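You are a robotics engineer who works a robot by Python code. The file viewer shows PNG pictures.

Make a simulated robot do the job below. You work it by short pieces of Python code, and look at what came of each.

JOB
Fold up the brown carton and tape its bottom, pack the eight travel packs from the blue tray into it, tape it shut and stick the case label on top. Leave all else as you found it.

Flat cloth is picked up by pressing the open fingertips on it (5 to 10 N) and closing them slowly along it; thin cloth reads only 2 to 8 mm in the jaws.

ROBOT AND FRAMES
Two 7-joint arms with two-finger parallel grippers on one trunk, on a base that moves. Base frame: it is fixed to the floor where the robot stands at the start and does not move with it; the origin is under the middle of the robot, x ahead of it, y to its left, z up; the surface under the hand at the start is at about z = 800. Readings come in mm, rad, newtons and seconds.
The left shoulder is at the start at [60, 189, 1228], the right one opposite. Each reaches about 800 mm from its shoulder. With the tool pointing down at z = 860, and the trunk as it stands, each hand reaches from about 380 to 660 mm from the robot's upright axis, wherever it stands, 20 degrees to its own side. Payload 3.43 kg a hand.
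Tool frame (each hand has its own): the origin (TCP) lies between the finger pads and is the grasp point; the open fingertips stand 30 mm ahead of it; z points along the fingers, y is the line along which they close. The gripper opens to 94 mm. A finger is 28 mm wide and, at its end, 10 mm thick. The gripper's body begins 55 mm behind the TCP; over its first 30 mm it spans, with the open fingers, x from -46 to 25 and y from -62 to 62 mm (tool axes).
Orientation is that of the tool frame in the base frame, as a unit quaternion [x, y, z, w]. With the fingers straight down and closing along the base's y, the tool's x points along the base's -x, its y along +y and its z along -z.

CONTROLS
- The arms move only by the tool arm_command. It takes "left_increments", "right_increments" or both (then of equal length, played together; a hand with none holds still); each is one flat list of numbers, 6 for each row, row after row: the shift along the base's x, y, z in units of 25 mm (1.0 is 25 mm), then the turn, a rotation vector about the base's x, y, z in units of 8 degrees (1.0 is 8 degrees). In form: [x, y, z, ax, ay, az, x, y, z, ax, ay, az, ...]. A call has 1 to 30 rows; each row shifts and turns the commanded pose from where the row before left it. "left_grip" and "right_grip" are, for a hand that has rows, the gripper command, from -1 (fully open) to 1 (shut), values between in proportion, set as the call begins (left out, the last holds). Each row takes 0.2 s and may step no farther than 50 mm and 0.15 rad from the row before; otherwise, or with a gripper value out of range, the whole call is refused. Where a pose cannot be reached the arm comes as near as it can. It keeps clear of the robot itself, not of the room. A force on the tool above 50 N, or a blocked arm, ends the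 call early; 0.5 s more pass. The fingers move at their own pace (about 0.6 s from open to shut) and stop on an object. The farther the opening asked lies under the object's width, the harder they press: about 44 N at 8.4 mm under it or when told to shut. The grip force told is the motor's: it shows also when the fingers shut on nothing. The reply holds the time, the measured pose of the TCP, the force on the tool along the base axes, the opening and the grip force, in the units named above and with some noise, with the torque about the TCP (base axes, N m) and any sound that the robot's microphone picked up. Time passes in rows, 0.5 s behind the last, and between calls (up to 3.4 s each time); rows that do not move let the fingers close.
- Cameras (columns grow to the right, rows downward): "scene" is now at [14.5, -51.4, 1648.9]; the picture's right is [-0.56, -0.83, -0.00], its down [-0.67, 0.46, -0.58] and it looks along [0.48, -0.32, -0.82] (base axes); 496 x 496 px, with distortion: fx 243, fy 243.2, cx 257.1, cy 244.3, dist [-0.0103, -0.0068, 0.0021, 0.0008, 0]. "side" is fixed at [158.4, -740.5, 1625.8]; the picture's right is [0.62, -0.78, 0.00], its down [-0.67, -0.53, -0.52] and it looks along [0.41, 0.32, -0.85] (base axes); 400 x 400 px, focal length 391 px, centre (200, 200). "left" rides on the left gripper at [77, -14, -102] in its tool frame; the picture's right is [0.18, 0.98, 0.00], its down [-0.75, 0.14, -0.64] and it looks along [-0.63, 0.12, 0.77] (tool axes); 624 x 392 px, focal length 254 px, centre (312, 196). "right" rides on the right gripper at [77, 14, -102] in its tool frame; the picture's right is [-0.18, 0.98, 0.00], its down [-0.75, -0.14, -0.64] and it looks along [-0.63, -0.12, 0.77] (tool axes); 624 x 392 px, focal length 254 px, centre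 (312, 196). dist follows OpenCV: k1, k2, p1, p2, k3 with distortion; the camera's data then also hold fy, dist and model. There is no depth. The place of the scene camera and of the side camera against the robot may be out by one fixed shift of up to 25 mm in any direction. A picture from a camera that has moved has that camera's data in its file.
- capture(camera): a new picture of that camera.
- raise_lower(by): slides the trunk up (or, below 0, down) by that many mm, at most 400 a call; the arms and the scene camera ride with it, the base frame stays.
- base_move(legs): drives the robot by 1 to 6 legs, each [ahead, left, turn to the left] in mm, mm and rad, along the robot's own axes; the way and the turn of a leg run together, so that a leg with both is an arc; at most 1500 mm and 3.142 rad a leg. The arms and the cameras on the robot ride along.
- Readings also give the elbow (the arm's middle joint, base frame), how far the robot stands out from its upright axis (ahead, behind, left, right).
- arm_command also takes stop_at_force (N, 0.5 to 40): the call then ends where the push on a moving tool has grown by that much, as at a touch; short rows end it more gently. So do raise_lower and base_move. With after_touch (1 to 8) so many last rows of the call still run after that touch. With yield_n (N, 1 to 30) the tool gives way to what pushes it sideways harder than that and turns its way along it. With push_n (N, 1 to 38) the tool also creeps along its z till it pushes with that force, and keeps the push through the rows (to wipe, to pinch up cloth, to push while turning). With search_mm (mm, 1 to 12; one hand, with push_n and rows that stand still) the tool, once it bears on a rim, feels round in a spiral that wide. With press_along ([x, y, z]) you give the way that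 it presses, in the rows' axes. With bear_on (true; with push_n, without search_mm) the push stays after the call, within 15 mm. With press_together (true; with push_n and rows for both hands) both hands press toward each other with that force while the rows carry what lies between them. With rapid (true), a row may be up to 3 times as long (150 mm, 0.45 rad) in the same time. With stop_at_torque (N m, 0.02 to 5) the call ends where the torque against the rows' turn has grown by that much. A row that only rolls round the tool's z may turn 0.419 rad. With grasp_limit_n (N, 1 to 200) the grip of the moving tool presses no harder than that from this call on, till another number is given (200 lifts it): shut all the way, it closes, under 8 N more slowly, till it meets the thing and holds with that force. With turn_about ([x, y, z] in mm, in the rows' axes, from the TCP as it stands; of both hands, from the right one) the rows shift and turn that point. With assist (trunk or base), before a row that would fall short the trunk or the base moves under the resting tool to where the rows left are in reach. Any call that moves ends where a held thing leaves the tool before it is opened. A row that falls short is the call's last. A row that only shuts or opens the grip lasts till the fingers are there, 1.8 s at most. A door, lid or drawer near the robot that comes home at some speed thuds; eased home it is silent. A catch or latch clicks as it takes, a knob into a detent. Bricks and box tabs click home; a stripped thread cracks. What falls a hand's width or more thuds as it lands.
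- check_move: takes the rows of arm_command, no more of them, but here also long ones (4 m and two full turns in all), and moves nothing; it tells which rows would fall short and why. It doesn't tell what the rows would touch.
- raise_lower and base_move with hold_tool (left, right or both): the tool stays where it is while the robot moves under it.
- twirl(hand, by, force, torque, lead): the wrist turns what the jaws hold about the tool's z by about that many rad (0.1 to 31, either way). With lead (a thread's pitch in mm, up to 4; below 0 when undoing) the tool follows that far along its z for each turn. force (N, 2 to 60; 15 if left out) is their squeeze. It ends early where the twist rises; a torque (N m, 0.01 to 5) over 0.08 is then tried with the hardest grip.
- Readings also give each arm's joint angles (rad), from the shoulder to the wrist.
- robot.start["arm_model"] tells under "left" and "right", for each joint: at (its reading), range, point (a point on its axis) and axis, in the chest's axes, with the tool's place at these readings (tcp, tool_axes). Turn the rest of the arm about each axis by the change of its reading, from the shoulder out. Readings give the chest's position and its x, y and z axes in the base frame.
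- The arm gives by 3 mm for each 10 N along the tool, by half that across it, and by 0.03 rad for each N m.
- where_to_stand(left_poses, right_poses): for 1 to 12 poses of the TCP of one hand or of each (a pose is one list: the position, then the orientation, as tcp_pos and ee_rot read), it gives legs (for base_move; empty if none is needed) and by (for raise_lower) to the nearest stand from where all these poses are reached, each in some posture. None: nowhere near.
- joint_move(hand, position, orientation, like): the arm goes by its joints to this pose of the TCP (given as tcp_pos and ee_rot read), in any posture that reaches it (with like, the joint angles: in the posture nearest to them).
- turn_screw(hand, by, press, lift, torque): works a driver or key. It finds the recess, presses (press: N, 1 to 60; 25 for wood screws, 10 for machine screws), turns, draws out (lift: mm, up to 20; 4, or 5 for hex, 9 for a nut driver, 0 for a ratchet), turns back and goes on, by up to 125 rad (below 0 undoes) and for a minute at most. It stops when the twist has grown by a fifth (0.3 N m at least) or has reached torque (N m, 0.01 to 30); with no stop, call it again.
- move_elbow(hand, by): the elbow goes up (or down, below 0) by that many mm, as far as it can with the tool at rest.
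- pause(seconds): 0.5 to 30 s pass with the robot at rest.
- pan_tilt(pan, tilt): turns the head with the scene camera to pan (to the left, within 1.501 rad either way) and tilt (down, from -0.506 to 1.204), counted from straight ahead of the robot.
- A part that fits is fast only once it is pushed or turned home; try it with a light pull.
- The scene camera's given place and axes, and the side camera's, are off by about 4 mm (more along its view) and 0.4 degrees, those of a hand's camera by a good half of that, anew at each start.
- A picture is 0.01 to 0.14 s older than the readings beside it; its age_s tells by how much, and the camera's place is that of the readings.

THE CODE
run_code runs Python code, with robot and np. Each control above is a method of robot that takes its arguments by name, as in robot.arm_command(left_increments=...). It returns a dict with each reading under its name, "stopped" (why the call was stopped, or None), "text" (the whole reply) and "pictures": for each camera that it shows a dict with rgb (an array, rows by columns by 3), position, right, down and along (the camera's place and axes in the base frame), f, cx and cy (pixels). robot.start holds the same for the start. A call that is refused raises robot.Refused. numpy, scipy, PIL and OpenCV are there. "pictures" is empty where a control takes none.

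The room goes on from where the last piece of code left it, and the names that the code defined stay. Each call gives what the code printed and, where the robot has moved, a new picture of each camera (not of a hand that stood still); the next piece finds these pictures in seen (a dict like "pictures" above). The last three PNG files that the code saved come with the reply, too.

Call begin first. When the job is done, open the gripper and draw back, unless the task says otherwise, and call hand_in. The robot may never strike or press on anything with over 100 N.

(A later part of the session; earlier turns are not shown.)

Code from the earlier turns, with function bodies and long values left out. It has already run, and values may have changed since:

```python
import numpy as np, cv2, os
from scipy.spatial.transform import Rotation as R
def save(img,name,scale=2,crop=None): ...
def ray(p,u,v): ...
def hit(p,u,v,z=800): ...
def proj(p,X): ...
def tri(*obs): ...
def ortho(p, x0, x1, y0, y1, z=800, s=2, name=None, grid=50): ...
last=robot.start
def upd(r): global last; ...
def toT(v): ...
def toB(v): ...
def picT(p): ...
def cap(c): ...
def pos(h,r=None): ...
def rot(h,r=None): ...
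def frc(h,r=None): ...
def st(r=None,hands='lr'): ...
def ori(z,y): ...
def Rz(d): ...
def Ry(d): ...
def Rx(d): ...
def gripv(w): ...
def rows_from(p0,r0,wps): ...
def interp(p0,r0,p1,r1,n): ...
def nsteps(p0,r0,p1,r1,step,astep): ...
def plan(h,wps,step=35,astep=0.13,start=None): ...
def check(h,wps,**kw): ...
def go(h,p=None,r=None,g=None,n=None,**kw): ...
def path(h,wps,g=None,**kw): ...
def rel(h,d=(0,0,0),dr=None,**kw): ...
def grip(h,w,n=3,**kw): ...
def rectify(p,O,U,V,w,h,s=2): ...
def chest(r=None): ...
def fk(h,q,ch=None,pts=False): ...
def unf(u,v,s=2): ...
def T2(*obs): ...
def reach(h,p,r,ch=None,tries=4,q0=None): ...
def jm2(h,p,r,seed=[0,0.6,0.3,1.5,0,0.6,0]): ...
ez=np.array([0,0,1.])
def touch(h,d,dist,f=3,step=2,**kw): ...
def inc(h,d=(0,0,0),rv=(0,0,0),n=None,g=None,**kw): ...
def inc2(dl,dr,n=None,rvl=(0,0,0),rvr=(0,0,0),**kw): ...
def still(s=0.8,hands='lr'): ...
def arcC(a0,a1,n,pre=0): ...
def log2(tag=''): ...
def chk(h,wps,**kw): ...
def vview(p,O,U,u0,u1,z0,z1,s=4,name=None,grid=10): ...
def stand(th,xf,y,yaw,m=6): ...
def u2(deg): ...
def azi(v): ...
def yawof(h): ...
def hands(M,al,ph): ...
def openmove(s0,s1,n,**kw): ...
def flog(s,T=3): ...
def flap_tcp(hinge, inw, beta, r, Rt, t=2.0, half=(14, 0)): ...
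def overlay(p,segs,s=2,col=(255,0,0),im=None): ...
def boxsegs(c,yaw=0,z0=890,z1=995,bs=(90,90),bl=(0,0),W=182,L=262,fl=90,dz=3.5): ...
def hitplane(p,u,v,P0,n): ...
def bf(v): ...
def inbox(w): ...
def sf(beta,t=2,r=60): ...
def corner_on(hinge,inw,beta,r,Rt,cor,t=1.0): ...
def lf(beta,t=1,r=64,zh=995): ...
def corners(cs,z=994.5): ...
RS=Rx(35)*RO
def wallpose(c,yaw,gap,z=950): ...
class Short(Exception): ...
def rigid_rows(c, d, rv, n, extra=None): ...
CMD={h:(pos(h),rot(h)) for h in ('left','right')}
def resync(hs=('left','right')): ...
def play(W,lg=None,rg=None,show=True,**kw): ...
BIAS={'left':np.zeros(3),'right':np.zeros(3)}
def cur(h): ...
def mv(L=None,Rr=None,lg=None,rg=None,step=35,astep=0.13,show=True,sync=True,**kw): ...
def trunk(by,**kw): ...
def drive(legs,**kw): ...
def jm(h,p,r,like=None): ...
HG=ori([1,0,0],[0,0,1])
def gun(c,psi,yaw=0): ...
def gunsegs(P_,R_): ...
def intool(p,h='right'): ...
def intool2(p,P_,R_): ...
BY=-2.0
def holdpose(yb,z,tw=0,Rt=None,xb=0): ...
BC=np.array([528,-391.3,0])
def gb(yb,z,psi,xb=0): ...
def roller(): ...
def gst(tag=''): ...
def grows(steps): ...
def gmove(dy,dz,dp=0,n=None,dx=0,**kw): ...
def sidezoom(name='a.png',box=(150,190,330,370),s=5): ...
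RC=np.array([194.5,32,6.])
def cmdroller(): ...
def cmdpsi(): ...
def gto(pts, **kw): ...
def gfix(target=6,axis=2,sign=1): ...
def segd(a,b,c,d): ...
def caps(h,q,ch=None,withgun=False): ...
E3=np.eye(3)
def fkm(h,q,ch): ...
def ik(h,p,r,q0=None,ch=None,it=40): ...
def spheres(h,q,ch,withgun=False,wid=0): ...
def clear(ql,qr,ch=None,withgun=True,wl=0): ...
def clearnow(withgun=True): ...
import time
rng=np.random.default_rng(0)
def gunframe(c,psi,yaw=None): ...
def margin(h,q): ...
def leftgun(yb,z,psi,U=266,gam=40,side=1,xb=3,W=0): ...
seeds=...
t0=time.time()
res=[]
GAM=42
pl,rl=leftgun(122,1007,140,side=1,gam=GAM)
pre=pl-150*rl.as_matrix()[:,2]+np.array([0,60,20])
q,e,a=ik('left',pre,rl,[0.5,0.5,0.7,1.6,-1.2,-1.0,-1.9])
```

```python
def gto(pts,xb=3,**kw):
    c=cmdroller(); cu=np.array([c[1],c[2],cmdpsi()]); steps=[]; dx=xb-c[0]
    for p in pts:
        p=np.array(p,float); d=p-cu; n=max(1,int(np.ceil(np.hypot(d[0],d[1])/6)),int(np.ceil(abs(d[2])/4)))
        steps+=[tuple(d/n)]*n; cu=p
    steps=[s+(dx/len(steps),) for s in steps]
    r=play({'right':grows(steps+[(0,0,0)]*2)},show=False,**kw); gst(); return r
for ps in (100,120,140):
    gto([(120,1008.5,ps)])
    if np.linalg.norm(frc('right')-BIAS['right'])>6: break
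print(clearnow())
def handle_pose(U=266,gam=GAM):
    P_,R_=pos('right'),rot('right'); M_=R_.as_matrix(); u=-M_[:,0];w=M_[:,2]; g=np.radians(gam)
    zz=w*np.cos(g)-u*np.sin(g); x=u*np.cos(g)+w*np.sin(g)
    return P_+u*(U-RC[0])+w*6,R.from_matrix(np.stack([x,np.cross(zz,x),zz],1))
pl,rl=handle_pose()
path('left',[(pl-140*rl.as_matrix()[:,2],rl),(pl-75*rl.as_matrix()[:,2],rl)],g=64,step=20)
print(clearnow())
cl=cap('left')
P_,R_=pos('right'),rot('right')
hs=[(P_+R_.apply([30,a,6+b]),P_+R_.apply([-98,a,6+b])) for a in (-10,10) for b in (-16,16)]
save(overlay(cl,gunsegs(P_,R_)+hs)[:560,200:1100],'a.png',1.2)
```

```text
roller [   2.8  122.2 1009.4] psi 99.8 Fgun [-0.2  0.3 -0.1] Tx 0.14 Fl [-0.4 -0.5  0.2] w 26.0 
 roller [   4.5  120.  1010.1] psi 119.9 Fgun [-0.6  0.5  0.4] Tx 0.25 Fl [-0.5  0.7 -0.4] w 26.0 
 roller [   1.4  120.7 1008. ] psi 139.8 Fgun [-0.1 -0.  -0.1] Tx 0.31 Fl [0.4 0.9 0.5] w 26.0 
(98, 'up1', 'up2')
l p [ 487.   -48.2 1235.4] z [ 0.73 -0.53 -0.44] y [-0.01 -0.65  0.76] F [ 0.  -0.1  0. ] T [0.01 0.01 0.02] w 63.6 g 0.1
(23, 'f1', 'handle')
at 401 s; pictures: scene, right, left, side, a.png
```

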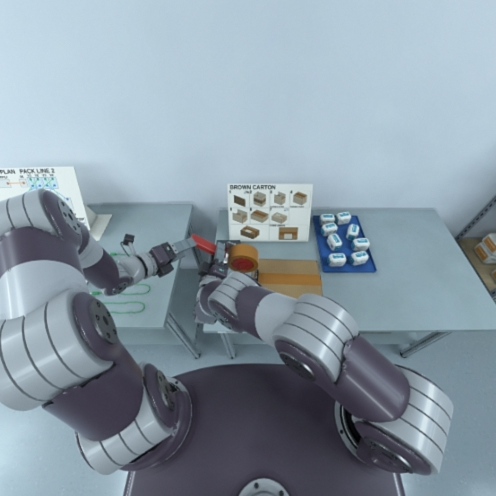

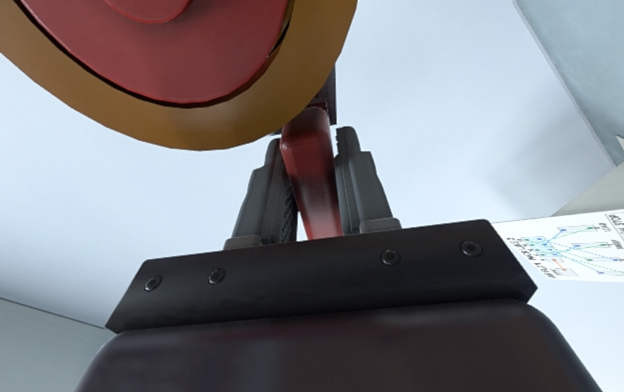

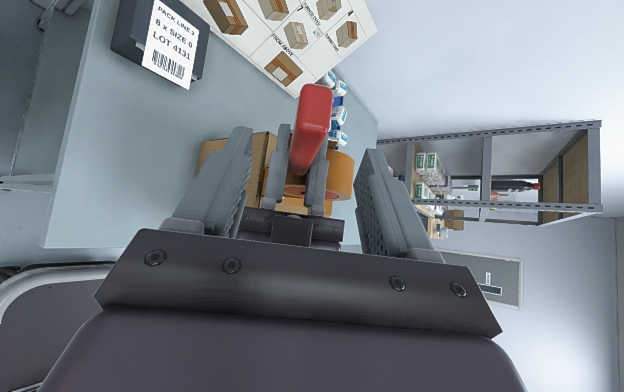

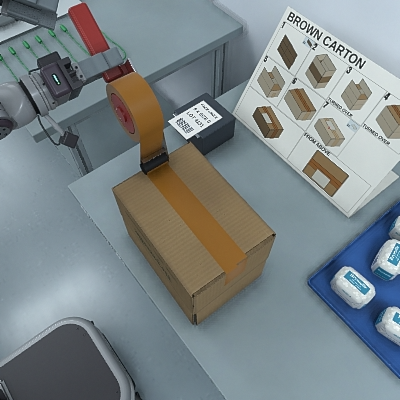

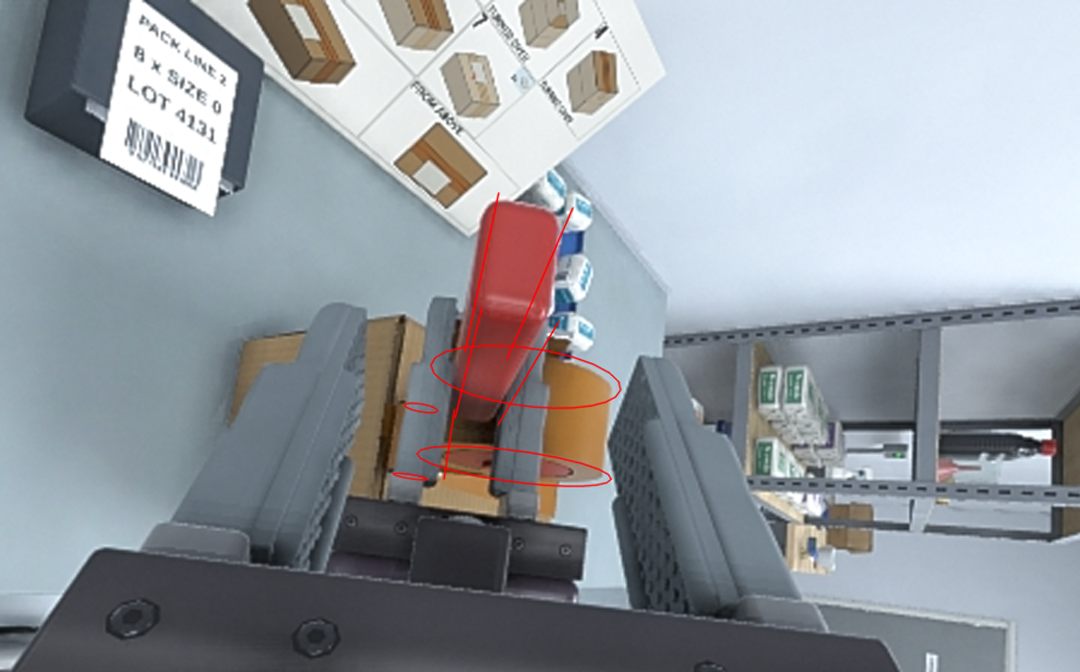

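```python
pl2=pl-2.5*rl.as_matrix()[:,1]
go('left',pl2-40*rl.as_matrix()[:,2],rl,step=10)
r=go('left',pl2,rl,step=5); print(clearnow(False))
if np.linalg.norm(frc('left'))<3:
    grip('left',0,6); still(0.6)
```

```text
l p [ 511.5  -65.4 1221.5] z [ 0.73 -0.53 -0.43] y [-0.02 -0.65  0.76] F [-0.2  1.   0.5] T [-0.01 -0.01 -0.05] w 63.6 g 0.2
l p [ 540.5  -85.4 1201.5] z [ 0.73 -0.53 -0.43] y [-0.02 -0.65  0.76] F [ 0.1 -0.2  0. ] T [ 0.   -0.01  0.02] w 63.6 g 0.1
(29, 'body', 'body')
l p [ 539.8  -88.3 1203.9] z [ 0.72 -0.54 -0.43] y [-0.02 -0.64  0.77] F [-1.1 -2.2  2.1] T [-0.16  0.17 -0.16] w 26.3 g 44.2
l p [ 539.7  -88.3 1203.8] z [ 0.72 -0.54 -0.43] y [-0.02 -0.64  0.77] F [-0.6 -1.8  3.1] T [-0.22  0.18 -0.26] w 26.3 g 44.1
r p [ 532.6 -141.1 1155.7] z [ 1.   -0.03 -0.  ] y [ 0.02  0.64 -0.77] F [ 1.   2.7 -7.4] T [ 0.28 -0.09  0.25] w 26.0 g 44.0
at 406 s; pictures: scene, left, side
```

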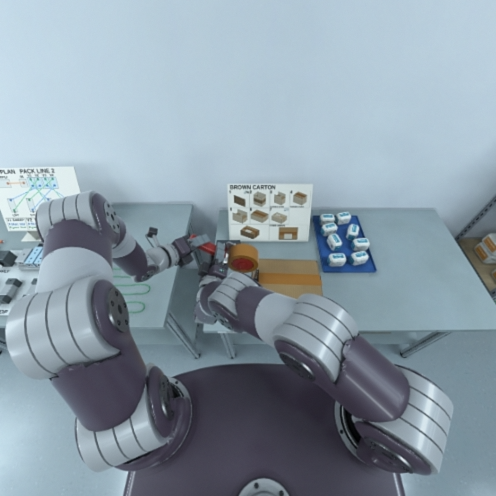

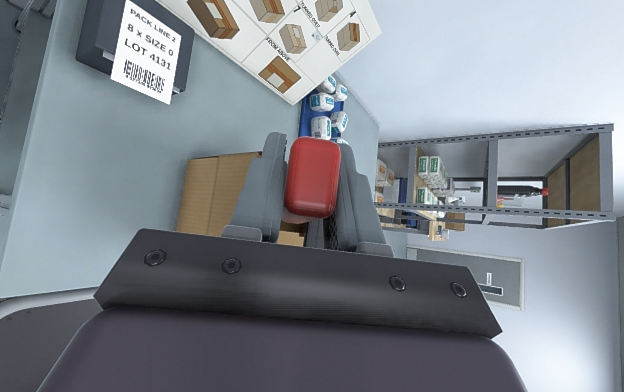

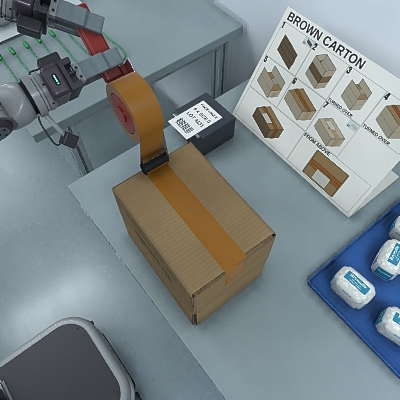

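```python
Pr,Rr0=pos('right'),rot('right'); Pl,Rl0=pos('left'),rot('left')
GUN={'right':(RC.copy(),R.identity()),'left':(Rl0.inv().apply(Pr+Rr0.apply(RC)-Pl),Rl0.inv()*Rr0)}
print(GUN['left'][0])
GH='left'
def gpose(P_=None,R_=None):
    if P_ is None: P_,R_=pos(GH),rot(GH)
    c=P_+R_.apply(GUN[GH][0]); Rg=R_*GUN[GH][1]
    u=Rz(-BY).apply(-Rg.as_matrix()[:,0])
    return Rz(-BY).apply(c-BC),np.degrees(np.arctan2(u[2],-u[1]))%360,Rz(-BY).apply(Rg.as_matrix()[:,2])
def gF(): return Rz(-BY).apply(frc(GH)-BIAS[GH])
def gst(tag=''):
    c,ps,w=gpose(); o='right' if GH=='left' else 'left'
    print(tag,'roller',c.round(1),'psi %.1f'%ps,'w',w.round(2),'Fgun',gF().round(1),'Tx %.2f'%toT(last[GH+'_torque'])[0],'Fo',frc(o).round(1),'wd',last[GH+'_width'],[l for l in last['text'].split('\n') if 'heard' in l],last['stopped'] or '')
def grows(steps):
    p,q=CMD[GH]; rc=GUN[GH][0]; c=p+q.apply(rc); wp=[]; p0,q0=p,q; ax=u2(BY)
    for s in steps:
        dy,dz,dp=s[:3]; dx=s[3] if len(s)>3 else 0
        c=c+u2(BY+90)*dy+ez*dz+ax*dx; q=R.from_rotvec(-ax*np.radians(dp))*q
        wp.append((c-q.apply(rc),q))
    return rows_from(p0,q0,wp)
def gmove(dy,dz,dp=0,n=None,dx=0,**kw):
    n=n or max(1,int(np.ceil(np.hypot(dy,dz)/5)),int(np.ceil(abs(dp)/3)))
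    r=play({GH:grows([(dy/n,dz/n,dp/n,dx/n)]*n+[(0,0,0)]*2)},show=False,**kw); gst(); return r
def gto(pts,xb=3,**kw):
    c,ps,_=gpose(*CMD[GH]); cu=np.array([c[1],c[2],ps]); steps=[]; dx=xb-c[0]
    for p in pts:
        p=np.array(p,float); d=p-cu; n=max(1,int(np.ceil(np.hypot(d[0],d[1])/6)),int(np.ceil(abs(d[2])/3)))
        steps+=[tuple(d/n)]*n; cu=p
    steps=[s+(dx/len(steps),) for s in steps]
    r=play({GH:grows(steps+[(0,0,0)]*2)},show=False,**kw); gst(); return r
def play(W,lg=None,rg=None,show=True,_p=play,**kw):
    import io,contextlib
    if show: return _p(W,lg,rg,True,**kw)
    b=io.StringIO()
    try:
        with contextlib.redirect_stdout(b): r=_p(W,lg,rg,False,**kw)
    except Exception: print(b.getvalue()); raise
    if 'heard' in b.getvalue() and "['heard: rip']" not in b.getvalue(): print(b.getvalue().strip())
    return r
BIAS={'left':np.array([0,0,-4.]),'right':np.zeros(3)}
grip('right',52,5); resync(); gst()
go('right',pos('right')-75*rot('right').as_matrix()[:,2],rot('right'),step=12); gst(); print(clearnow(False))
```

```text
[-196.24  -34.28  179.68]
r p [ 532.9 -140.8 1155.6] z [ 1.   -0.04 -0.  ] y [ 0.02  0.64 -0.77] F [-0.1 -0.2 -0.1] T [ 0.02 -0.01 -0.03] w 52.3 g 0.0
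 roller [   2.6  124.6 1003.4] psi 139.8 w [ 1.  0. -0.] Fgun [-0.7 -0.5  3.7] Tx 0.02 Fo [-0.1 -0.2 -0.1] wd 26.3 [] 
r p [ 457.  -141.  1155.9] z [ 1.   -0.03 -0.  ] y [ 0.02  0.64 -0.77] F [-0.1 -0.9 -0.8] T [0.   0.   0.01] w 52.3 g 0.1
 roller [   2.3  124.  1004.6] psi 139.9 w [1.   0.01 0.  ] Fgun [0.6 0.6 4. ] Tx -0.04 Fo [-0.1 -0.9 -0.8] wd 26.3 [] 
(49, 'up1', 'up2')
at 410 s; pictures: scene, right, side
```

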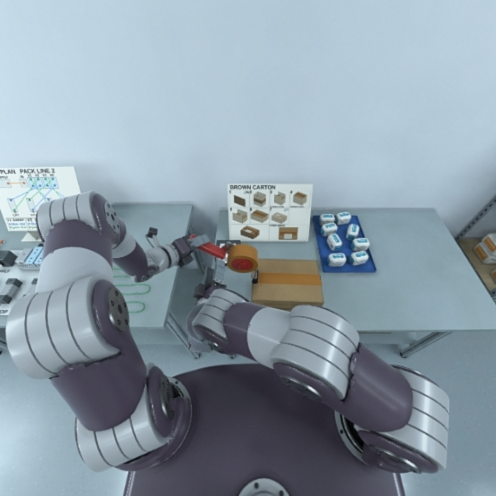

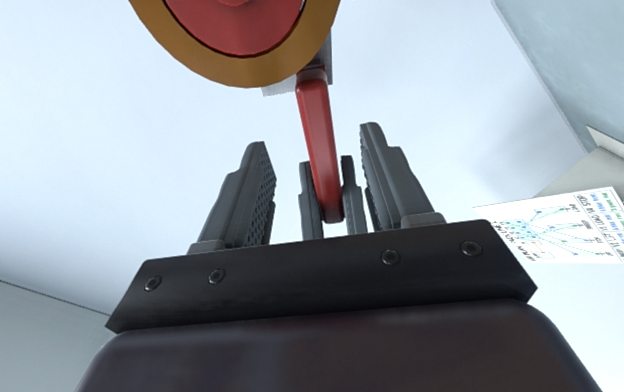

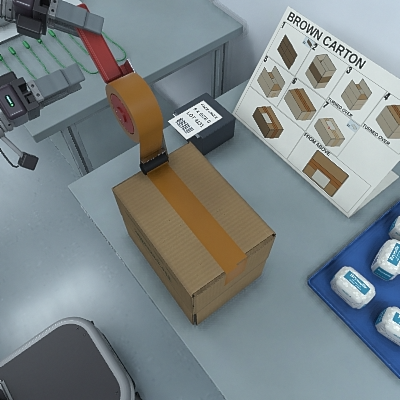

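```python
w=[([440,-250,1190],None),([450,-520,1200],Rx(-70)*HG)]
path('right',w); print(clearnow(False))
def holdR(yb,z,xb=0): return inbox((np.array([xb,yb,z])-RS.apply([14,0,30]),RS))
p,r_=holdR(-70,1130)
q,e,a=ik('right',p,r_,[0.2,0.9,0.3,1.3,-0.8,0.8,-0.8]); print(q,e,a)
jm('right',p,r_,q); gst()
```

```text
r p [ 451.4 -519.8 1200.1] z [ 1. -0. -0.] y [0.   0.94 0.35] F [0.4 0.1 0.5] T [-0.05 -0.01  0.  ] w 52.3 g 0.2
(248, 'up1', 'up1')
[ 0.23  0.88  0.27  1.4   0.8   0.9  -2.38] 0.03878169574589068 0.00024283281093125767
r p [ 526.6 -467.4 1162.9] z [ 0.02  0.57 -0.82] y [-1.    0.03  0.  ] F [-0.2 -0.5  0.4] T [-0.01 -0.02  0.02] w 52.3 g 0.0
[0.227, 0.838, 0.44, 1.278, 0.801, 0.902, -2.379]
 roller [   2.4  123.4 1004. ] psi 139.9 w [ 1.    0.01 -0.  ] Fgun [-0.5 -1.1  4.3] Tx -0.05 Fo [-0.2 -0.5  0.4] wd 26.3 []
at 417 s; pictures: scene, right, side
```

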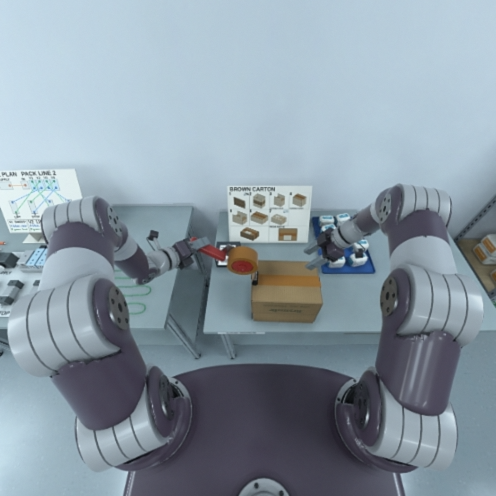

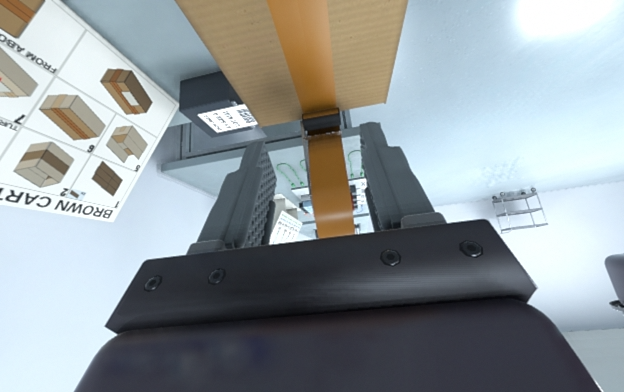

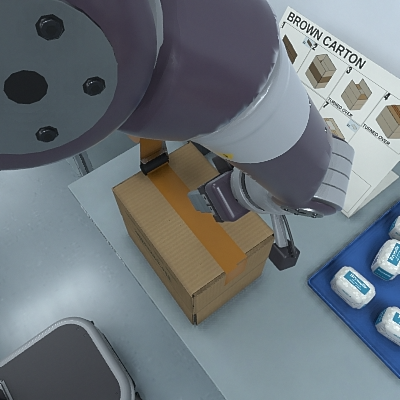

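```python
path('right',[holdR(-30,1030),holdR(-30,997)],g=80,step=20)
r=play({'right':[np.zeros(6)]*10},push_n=15,bear_on=True,press_along=[0,0,-1])
c,ps,_=gpose(*CMD['left']); print(c,ps)
gto([(127,c[2],141)])
gto([(132,1002,143),(137,999,145)])
gto([(141,994,147),(142.5,988,149)])
```

```text
r p [ 525.1 -427.4 1030.3] z [ 0.02  0.57 -0.82] y [-1.    0.03  0.  ] F [-0.5 -0.6 -0.1] T [ 0.02 -0.04  0.03] w 80.4 g 0.1
r p [ 525.8 -427.7 1025.4] z [ 0.02  0.57 -0.82] y [-1.    0.03 -0.  ] F [-1.2  0.7 16.5] T [0.1  0.14 0.15] w 80.0 g 0.1
[   2.63  124.63 1003.37] 139.7905441265367
 roller [   4.2  126.1 1003.9] psi 141.3 w [1. 0. 0.] Fgun [0.6 0.5 4.5] Tx -0.19 Fo [-0.2 -0.3 15.2] wd 26.3 [] 
 roller [   2.3  133.6 1003.1] psi 146.1 w [1. 0. 0.] Fgun [-0.4 -0.   7.1] Tx -0.64 Fo [ 1.7  1.2 14.6] wd 26.3 [] 
 roller [   4.1  136.6 1001.4] psi 151.9 w [1.   0.01 0.  ] Fgun [-1.4  3.4 12.2] Tx -1.55 Fo [ 1.6 -0.7 15.1] wd 26.5 []
at 425 s; pictures: scene, right, left, side
```

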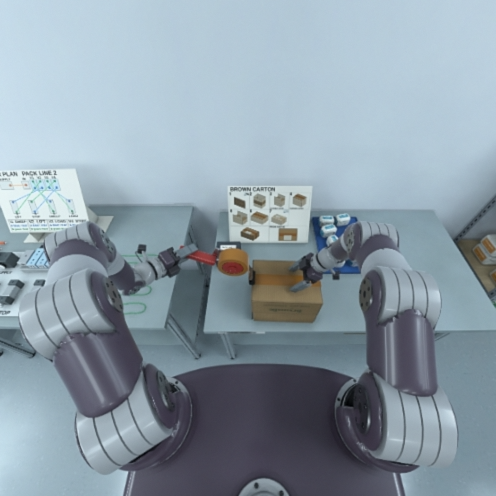

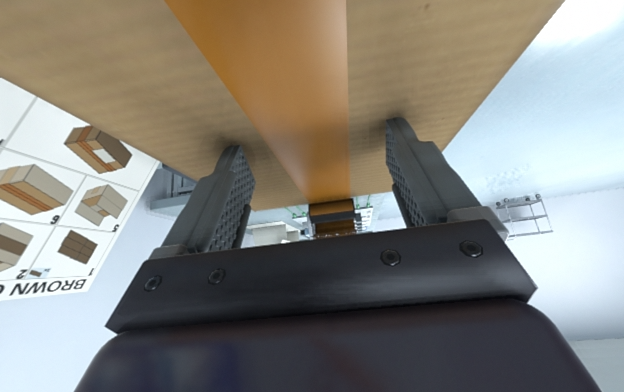

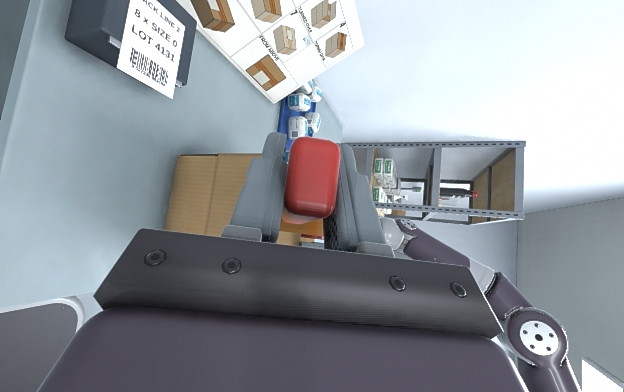

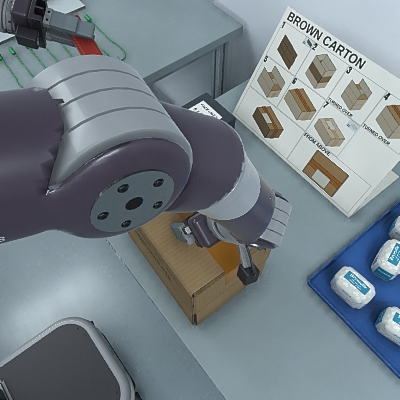

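```python
gmove(0,7,n=3)
def follow(n,target=5,step=3.5,dpsi=0,zstop=None):
    # step along the surface (to the left, then down), keeping the push near the target
    global nrm
    for k in range(n):
        F=gF(); f=np.hypot(F[1],F[2])
        if f>2.5: nrm=0.5*nrm+0.5*np.array([F[1],F[2]])/f
        else: nrm=nrm+0.25*np.array([nrm[1],-nrm[0]])
        nrm=np.clip(nrm,[0,0],[1,1]); nrm/=np.linalg.norm(nrm); t=np.array([nrm[1],-nrm[0]])
        d=t*step+nrm*np.clip((f-target)*0.45,-2,2)
        gmove(d[0],d[1],dpsi,n=1)
        if zstop and gpose()[0][2]<zstop: break
nrm=np.array([0.3,0.95])
follow(8,zstop=985)
```

```text
roller [  5.8 144.7 995.1] psi 149.0 w [1.   0.01 0.  ] Fgun [-0.2  4.4  6.3] Tx -0.07 Fo [-0.  -1.2 14.7] wd 26.2 [] 
 roller [  4.7 148.3 988.6] psi 148.0 w [1.   0.01 0.  ] Fgun [-0.2 -0.1  4.6] Tx 0.57 Fo [-0.9 -0.2 15.2] wd 26.2 [] 
 roller [  5.1 153.5 989.3] psi 147.9 w [1.   0.01 0.  ] Fgun [ 0.3 -0.2  4.5] Tx 0.57 Fo [-1.4 -1.  15.3] wd 26.2 [] 
 roller [  5.5 157.5 987.2] psi 147.9 w [ 1.    0.01 -0.  ] Fgun [ 0.5 -0.3  3.7] Tx 0.55 Fo [-1.2  0.1 14.3] wd 26.2 [] 
 roller [  7.7 160.2 988. ] psi 148.0 w [1.   0.01 0.  ] Fgun [-0.4 -0.2  3.5] Tx 0.54 Fo [-0.5  0.1 15.7] wd 26.2 [] 
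 roller [  6.8 161.5 985.6] psi 148.0 w [1.   0.01 0.  ] Fgun [ 0.1 -0.4  3.8] Tx 0.57 Fo [-1.7  0.7 15.3] wd 26.2 [] 
 roller [  6.4 166.9 985.2] psi 147.8 w [1.   0.01 0.  ] Fgun [0.4 0.3 4.2] Tx 0.60 Fo [-0.4  0.  15. ] wd 26.2 [] 
 roller [  6.9 170.6 984.2] psi 147.8 w [1.   0.01 0.  ] Fgun [-0.3 -0.2  4. ] Tx 0.59 Fo [ 0.2  0.6 16.6] wd 26.2 []
at 431 s; pictures: scene, left, side
```

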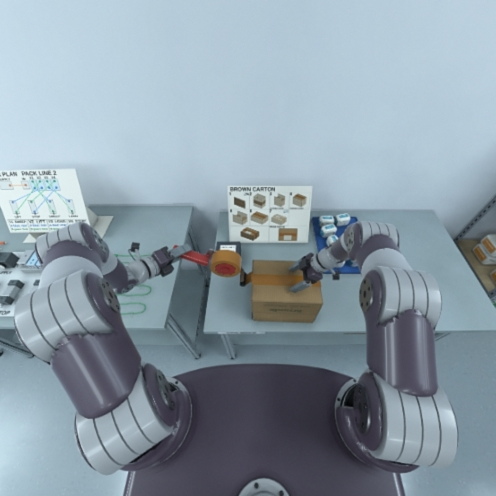

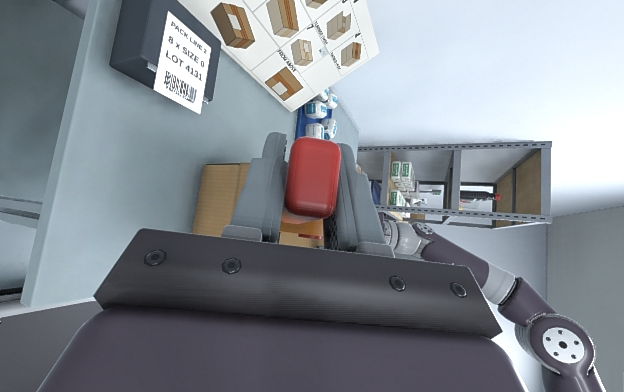

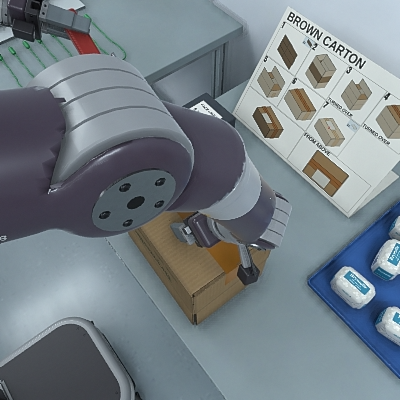

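```python
BIAS['left']=np.zeros(3); resync(['left'])
gto([(151,984,150)])
for k in range(8):
    gmove(-1.5,0,n=1)
    if gF()[1]>4.5: break
```

```text
roller [  3.6 150.3 986.7] psi 150.3 w [1.   0.01 0.  ] Fgun [-0.4 -0.4 -0.2] Tx 0.59 Fo [ 0.2  0.3 14.8] wd 26.2 [] 
 roller [  2.3 149.7 986.2] psi 150.1 w [1.   0.01 0.  ] Fgun [-0.2  1.1  0.7] Tx 0.59 Fo [-0.8 -0.3 15.2] wd 26.2 [] 
 roller [  1.  148.  985.1] psi 150.0 w [1.   0.01 0.  ] Fgun [0.  1.1 0.4] Tx 0.76 Fo [-0.3 -0.5 15.4] wd 26.2 [] 
 roller [  2.8 148.3 983.1] psi 149.5 w [1.   0.01 0.  ] Fgun [ 0.2  2.2 -0.2] Tx 0.90 Fo [-1.7 -0.9 14.6] wd 26.2 [] 
 roller [  2.3 147.1 984.1] psi 149.6 w [1.   0.01 0.  ] Fgun [-0.5  3.3  0.8] Tx 1.01 Fo [-1.3 -1.8 15.3] wd 26.2 [] 
 roller [  2.9 148.1 981.6] psi 149.3 w [1.   0.01 0.  ] Fgun [ 0.2  3.8 -0.2] Tx 1.11 Fo [-1.1 -1.5 14.8] wd 26.2 [] 
 roller [  1.7 147.4 981.4] psi 149.0 w [1.   0.01 0.  ] Fgun [ 0.3  4.1 -0.3] Tx 1.29 Fo [-0.7 -2.  15.9] wd 26.2 ['heard: rip'] 
 roller [  1.1 146.6 981.4] psi 148.8 w [1.   0.02 0.  ] Fgun [0.5 5.9 0.2] Tx 1.40 Fo [-2.2 -1.9 15.6] wd 26.2 []
at 437 s; pictures: scene, left, side
```

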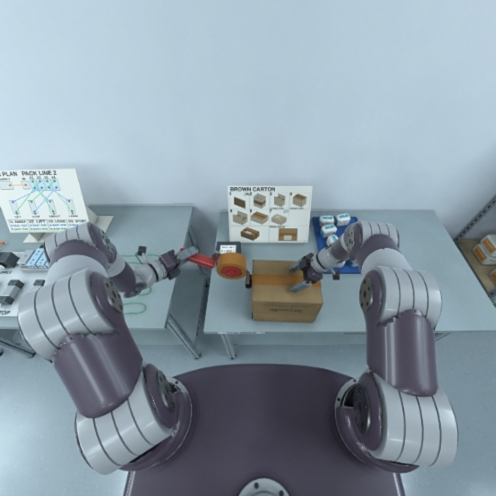

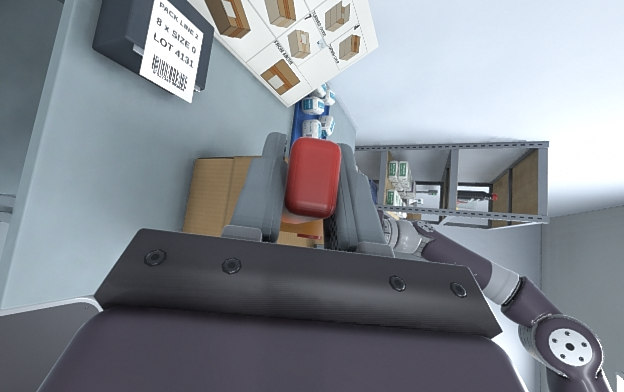

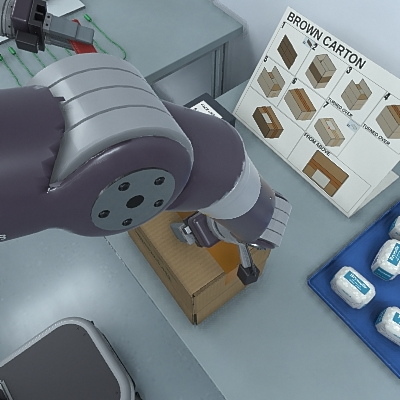

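```python
for k in range(5):
    gmove(float(np.clip((gF()[1]-6)*0.6,-1.5,1.5)),-9.5,n=2,dx=0.3)
save(cap('scene'),'a.png',6,(190,220,300,330))
```

```text
roller [  1.4 145.8 973.2] psi 148.9 w [1.   0.01 0.  ] Fgun [0.4 5.6 0.3] Tx 1.40 Fo [-1.4 -2.4 15.4] wd 26.2 ['heard: rip'] 
 roller [  2.9 146.7 961.8] psi 148.8 w [1.   0.01 0.  ] Fgun [-0.7  6.9 -0.3] Tx 1.49 Fo [-0.7 -2.8 14.6] wd 26.2 [] 
 roller [  2.7 146.4 954.7] psi 148.9 w [1.   0.01 0.  ] Fgun [-0.7  3.7  0. ] Tx 1.27 Fo [-0.8 -1.4 14.4] wd 26.2 ['heard: rip'] 
 roller [  2.3 147.7 942.7] psi 148.6 w [1.   0.01 0.  ] Fgun [0.4 6.7 0.5] Tx 1.51 Fo [-0.2 -1.9 14.4] wd 26.2 [] 
 roller [  2.3 147.5 932.3] psi 148.6 w [1.   0.02 0.  ] Fgun [0.3 5.5 0.1] Tx 1.45 Fo [-1.9 -1.3 13.9] wd 26.4 []
at 442 s; pictures: scene, left, side, a.png
```

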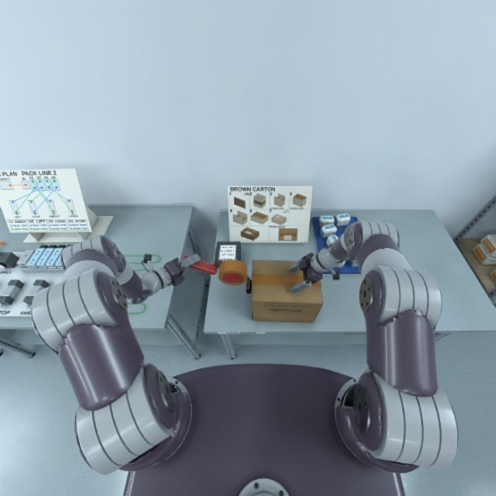

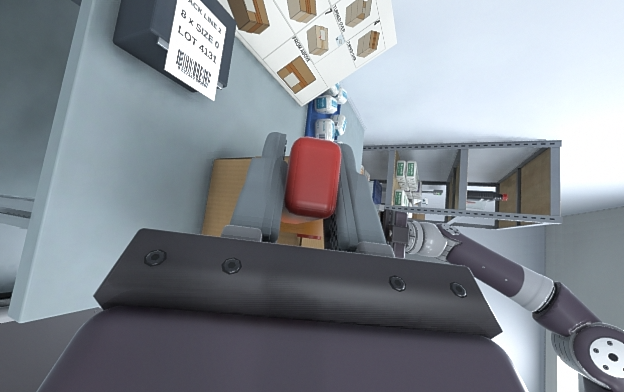

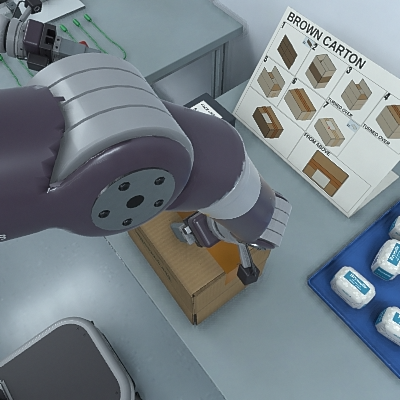

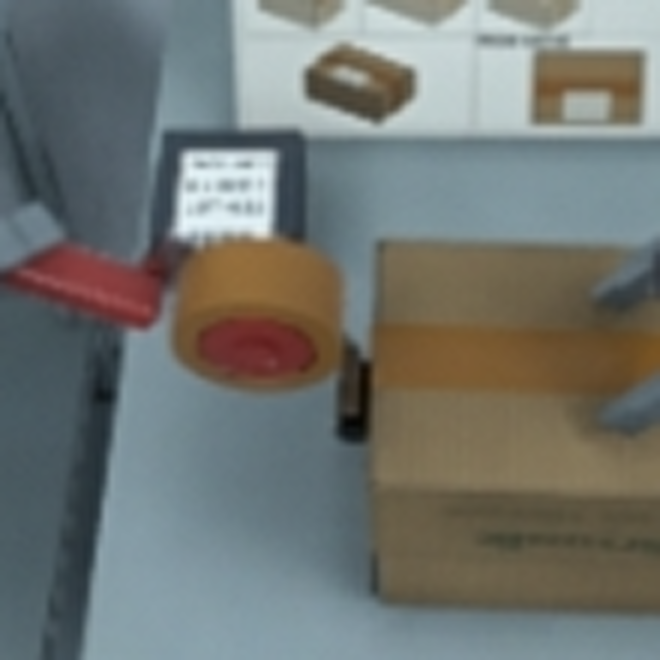

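```python
for k in range(9):
    r=gmove(float(np.clip((gF()[1]-6)*0.6,-1.0,2)),0,-4,n=2)
    if any(('heard' in l and l.strip()!='heard: rip') for l in r['text'].split('\n')) or np.linalg.norm(gF())>12: break
save(cap('scene'),'a.png',6,(190,220,300,330))
```

```text
roller [  4.7 146.6 930.5] psi 144.4 w [1.   0.01 0.  ] Fgun [0.7 6.1 0.3] Tx 1.62 Fo [-2.4 -1.8 15.7] wd 26.4 [] 
 roller [  4.8 145.3 933. ] psi 140.4 w [1.   0.01 0.  ] Fgun [ 0.1  5.6 -0.4] Tx 1.48 Fo [-1.4 -2.  15.9] wd 26.4 [] 
 roller [  3.2 145.2 932.4] psi 136.5 w [ 1.    0.01 -0.  ] Fgun [0.3 4.3 0.2] Tx 1.71 Fo [-1.1 -1.9 16.4] wd 26.4 [] 
['heard: snap']
 roller [  2.3 146.7 931.5] psi 132.3 w [ 1.    0.01 -0.  ] Fgun [-1.   6.1 -0.3] Tx 1.75 Fo [-0.3 -1.6 16.3] wd 26.4 ['heard: snap']
at 446 s; pictures: scene, left, side, a.png
```

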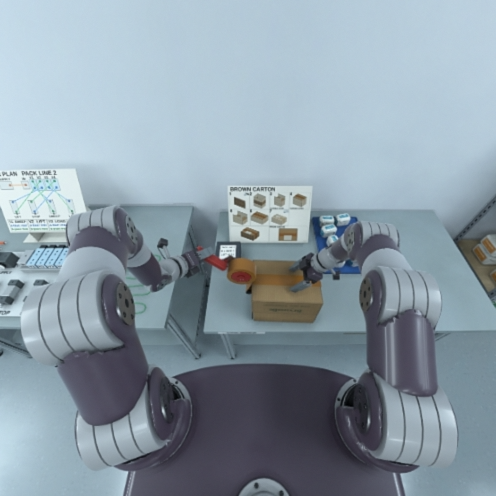

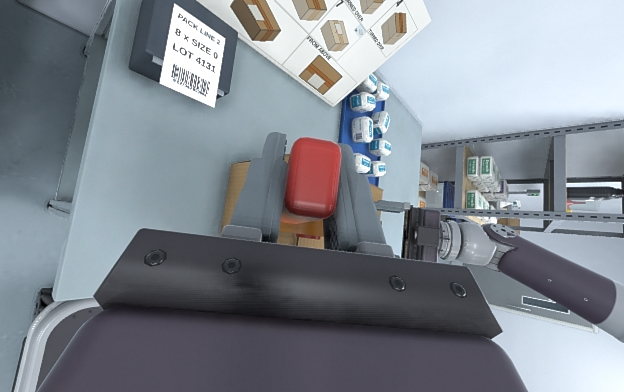

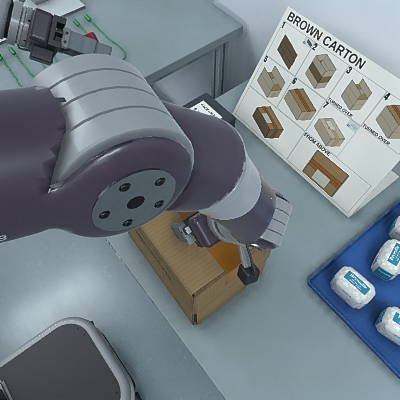

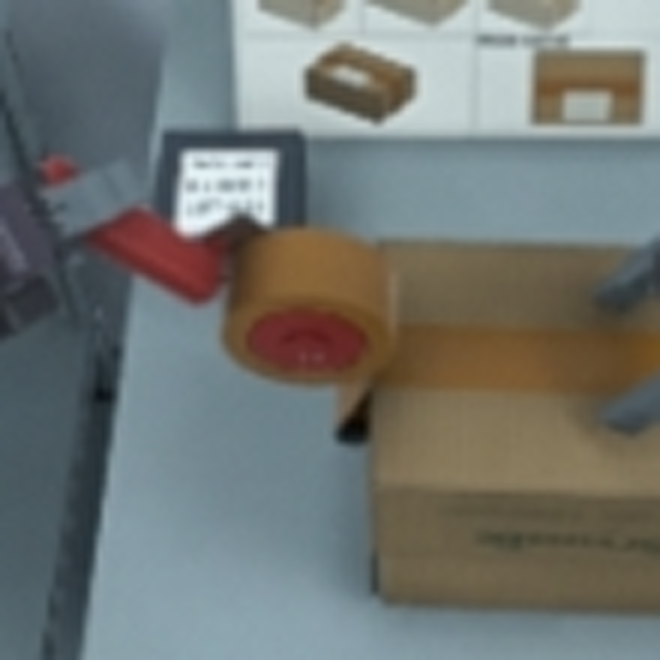

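```python
gmove(15,0,n=3); gmove(45,5,n=5); gmove(40,40,15,n=6)
cl=cap('left'); save(np.rot90(cl['rgb'],1),'a.png',2,(60,100,392,450))
save(cap('scene'),'b.png',5,(170,220,330,330))
```

```text
roller [  4.  151.2 937.5] psi 134.5 w [1.   0.01 0.  ] Fgun [-0.3 -0.1 -0.1] Tx 0.44 Fo [-1.3  1.  15. ] wd 26.2 [] 
 roller [  1.4 195.2 942.7] psi 134.5 w [1.   0.01 0.  ] Fgun [-0.3  0.2  0.4] Tx 0.51 Fo [-0.6 -0.4 15.4] wd 26.2 [] 
 roller [  1.1 236.1 981. ] psi 149.0 w [ 1.    0.01 -0.  ] Fgun [-0.4  0.3 -0.1] Tx 0.61 Fo [-0.5 -0.3 16. ] wd 26.2 []
at 450 s; pictures: scene, left, side, a.png, b.png
```

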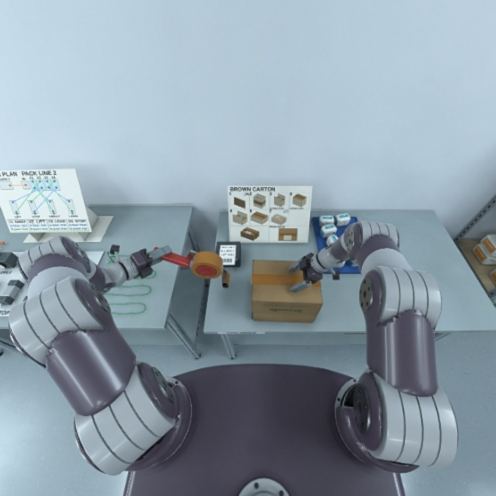

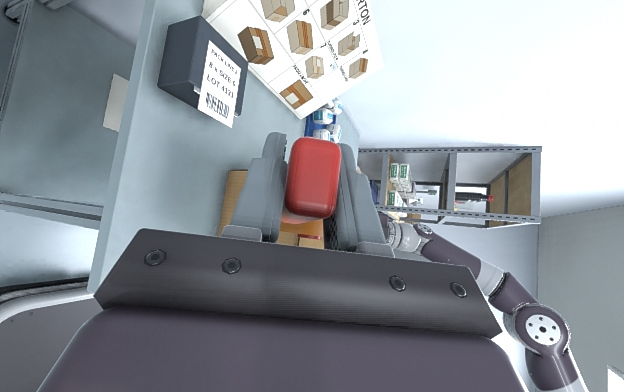

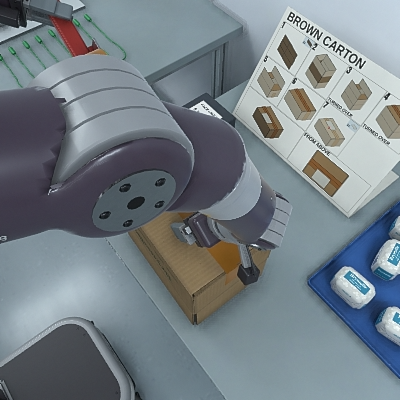

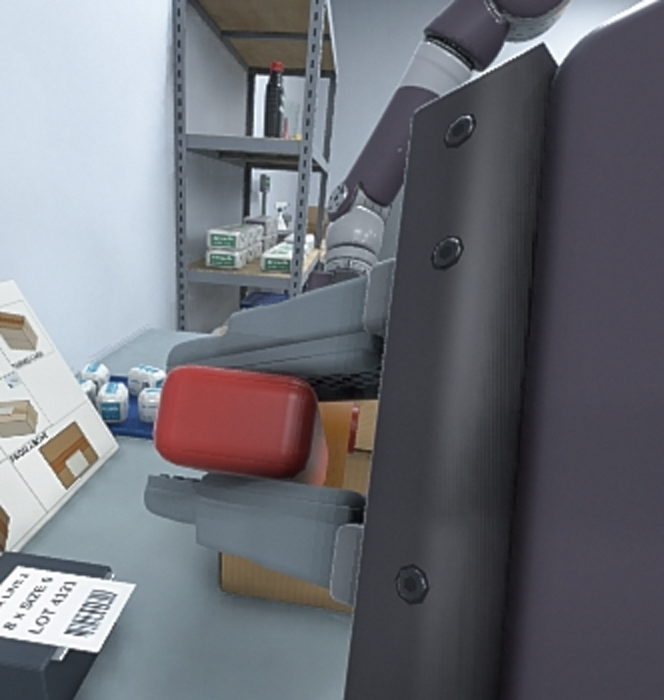

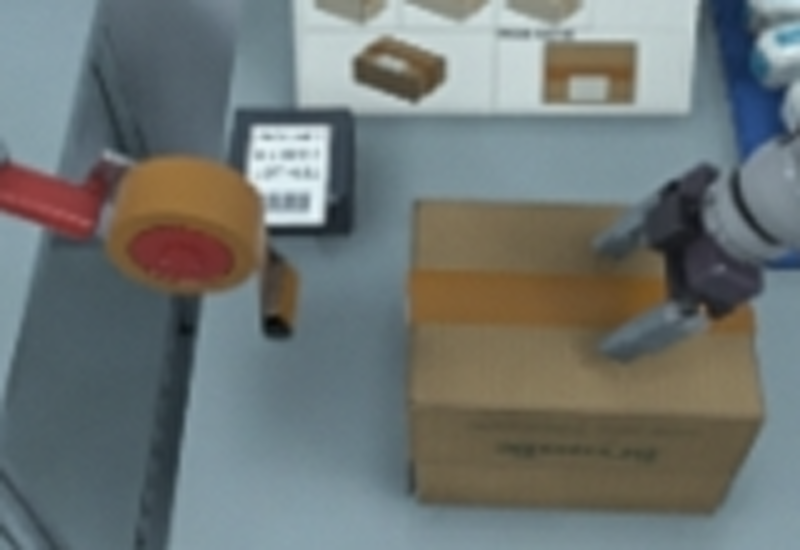

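```python
resync(['right']); inc('right',[0,-5,25],n=4); go('right',*holdR(-70,1130))
save(cap('scene'),'b.png',5,(170,220,330,330))
q,e,a=ik('right',[450,-520,1220],Rx(-70)*HG,[-0.1,0.2,1.2,1.6,0.1,-1.3,0.3]); print(q,e)
jm('right',[450,-520,1220],Rx(-70)*HG,q)
gto([(236,1050,140)]); 
def right_on_gun():
    P_,R_=pos('left'),rot('left'); Rg=R_*GUN['left'][1]; c=P_+R_.apply(GUN['left'][0])
    return c-Rg.apply(RC),Rg
gto([(125,1050,140)])
pr,rr=right_on_gun(); print(pr)
w=[([440,-250,1230],rr),(pr-75*rr.as_matrix()[:,2],rr)]
ql=last['left_joint angles']; q=last['right_joint angles']
for x in w:
    q,e,a=ik('right',*x,q); print(e,clear(ql,q,None,False,26))
if chk('right',w): path('right',w,g=52); print(clearnow(False))
```

```text
r p [ 525.6 -434.6 1043.3] z [ 0.02  0.57 -0.82] y [-1.    0.04  0.  ] F [ 0.7  0.1 -0.8] T [0.01 0.02 0.  ] w 80.4 g 0.1
r p [ 525.3 -464.7 1159.9] z [ 0.02  0.57 -0.82] y [-1.    0.04  0.  ] F [-0.4 -1.  -0.9] T [ 0.03 -0.07  0.01] w 80.4 g 0.0
[ 0.23  0.37  1.49  1.51 -0.24 -1.78  0.3 ] 0.2721153136713801
r p [ 449.7 -519.9 1222. ] z [ 1. -0. -0.] y [0.   0.94 0.34] F [ 0.5 -0.1  0.1] T [ 0.01 -0.02 -0.01] w 80.4 g 0.2
[0.227, 0.269, 1.396, 1.688, -0.227, -1.773, 0.302]
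 roller [   0.5  233.7 1054.4] psi 140.8 w [ 1.    0.01 -0.  ] Fgun [-0.5 -0.  -3.9] Tx 0.55 Fo [ 1.  -1.   0.2] wd 26.2 [] 
 roller [   0.4  121.2 1054.3] psi 140.9 w [ 1.  0. -0.] Fgun [ 0.3 -0.2 -4.7] Tx 0.53 Fo [-0.3  0.8 -0.2] wd 26.2 [] 
[ 531.03 -139.22 1201.74]
0.0010714788652478953 (92, 'up1', 'fore')
0.003836528898094975 (50, 'up1', 'fore')
every row is in reach
r p [ 456.9 -139.9 1198.4] z [ 1.   -0.02 -0.01] y [ 0.01  0.63 -0.78] F [-1.5  0.1  0. ] T [0.01 0.03 0.  ] w 52.2 g 0.1
(49, 'up1', 'up2')
at 468 s; pictures: scene, right, left, side, b.png
```

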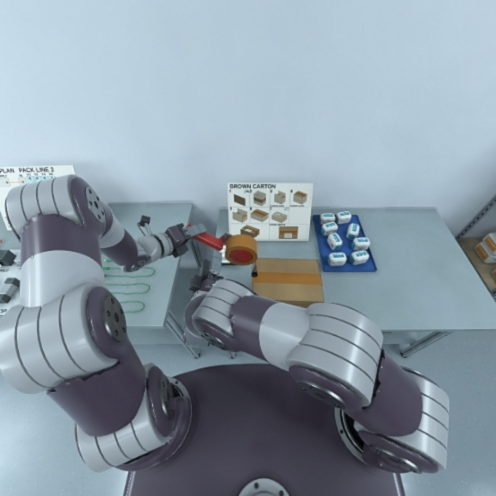

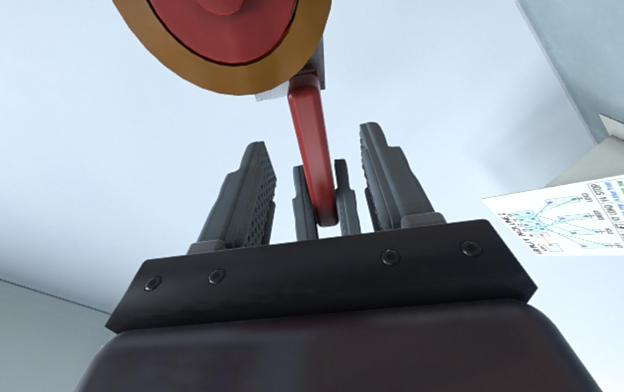

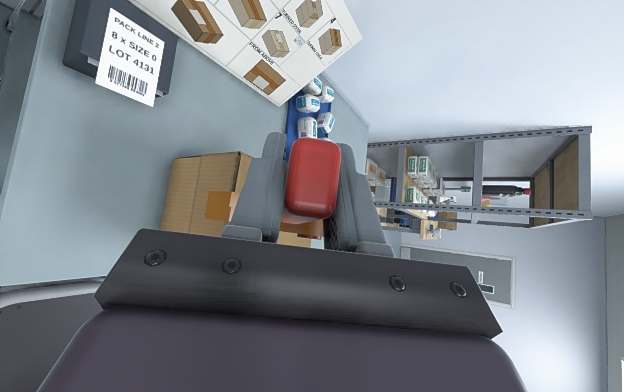

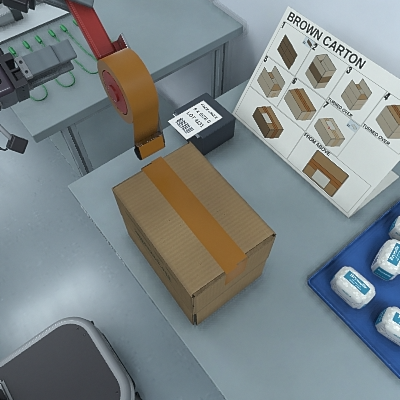

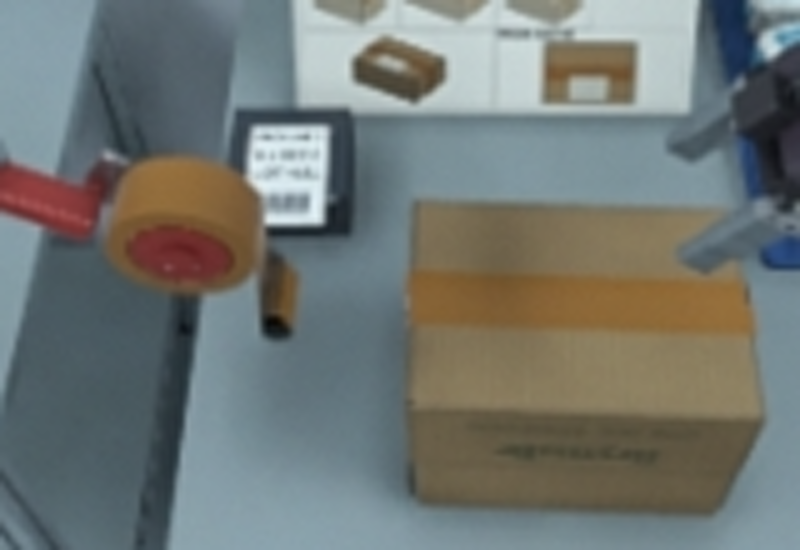

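```python
rr=rot('right'); M_=rr.as_matrix()
tp=pos('right')+M_@np.array([-3,-4,75.])
go('right',tp-60*M_[:,2],rr,step=10); go('right',tp,rr,step=6)
grip('right',0,6); still(0.6)
if last['right_width']>22:
    grip('left',64,5); resync(); BIAS={'left':np.zeros(3),'right':np.array([0,0,-4.])}
    rl=rot('left'); go('left',pos('left')-140*rl.as_matrix()[:,2],rl,step=15)
    still(0.6)
```

```text
r p [ 471.8 -141.  1201.8] z [ 1.   -0.03 -0.01] y [ 0.01  0.63 -0.78] F [ 0.4  0.3 -1.2] T [0. 0. 0.] w 52.2 g 0.0
r p [ 532.8 -140.6 1203.5] z [ 1.   -0.03 -0.01] y [ 0.01  0.63 -0.78] F [ 0.6 -0.3 -0.5] T [0.   0.   0.01] w 52.2 g 0.0
r p [ 530.1 -140.4 1204.4] z [ 1.   -0.03 -0.01] y [ 0.01  0.63 -0.78] F [-0.6 -1.6  0.5] T [ 0.06  0.04 -0.08] w 26.4 g 43.6
l p [ 537.8  -84.4 1250.5] z [ 0.72 -0.55 -0.43] y [-0.02 -0.63  0.78] F [ 1.   1.  -3.5] T [ 0.47 -0.12  0.2 ] w 26.2 g 44.5
r p [ 530.1 -140.4 1204.4] z [ 1.   -0.03 -0.01] y [ 0.01  0.63 -0.78] F [-0.2 -1.5  0.7] T [ 0.09  0.07 -0.12] w 26.4 g 44.1
l p [ 537.2  -85.1 1249. ] z [ 0.72 -0.55 -0.43] y [-0.02 -0.63  0.77] F [0.1 1.2 0. ] T [0.01 0.   0.  ] w 64.3 g 0.0
l p [ 436.5   -9.3 1308.8] z [ 0.73 -0.54 -0.43] y [-0.02 -0.63  0.77] F [0.7 1.  0. ] T [-0.01 -0.02  0.  ] w 64.3 g 0.0
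l p [ 435.6   -8.2 1310.9] z [ 0.72 -0.54 -0.43] y [-0.02 -0.63  0.77] F [0.1 0.6 0.1] T [ 0.02 -0.01  0.  ] w 64.3 g 0.1
r p [ 530.3 -140.3 1204. ] z [ 1.   -0.02 -0.01] y [ 0.01  0.63 -0.77] F [-0.7  0.2  0. ] T [0.32 0.01 0.  ] w 26.4 g 43.6
at 479 s; pictures: scene, right, left, side
```

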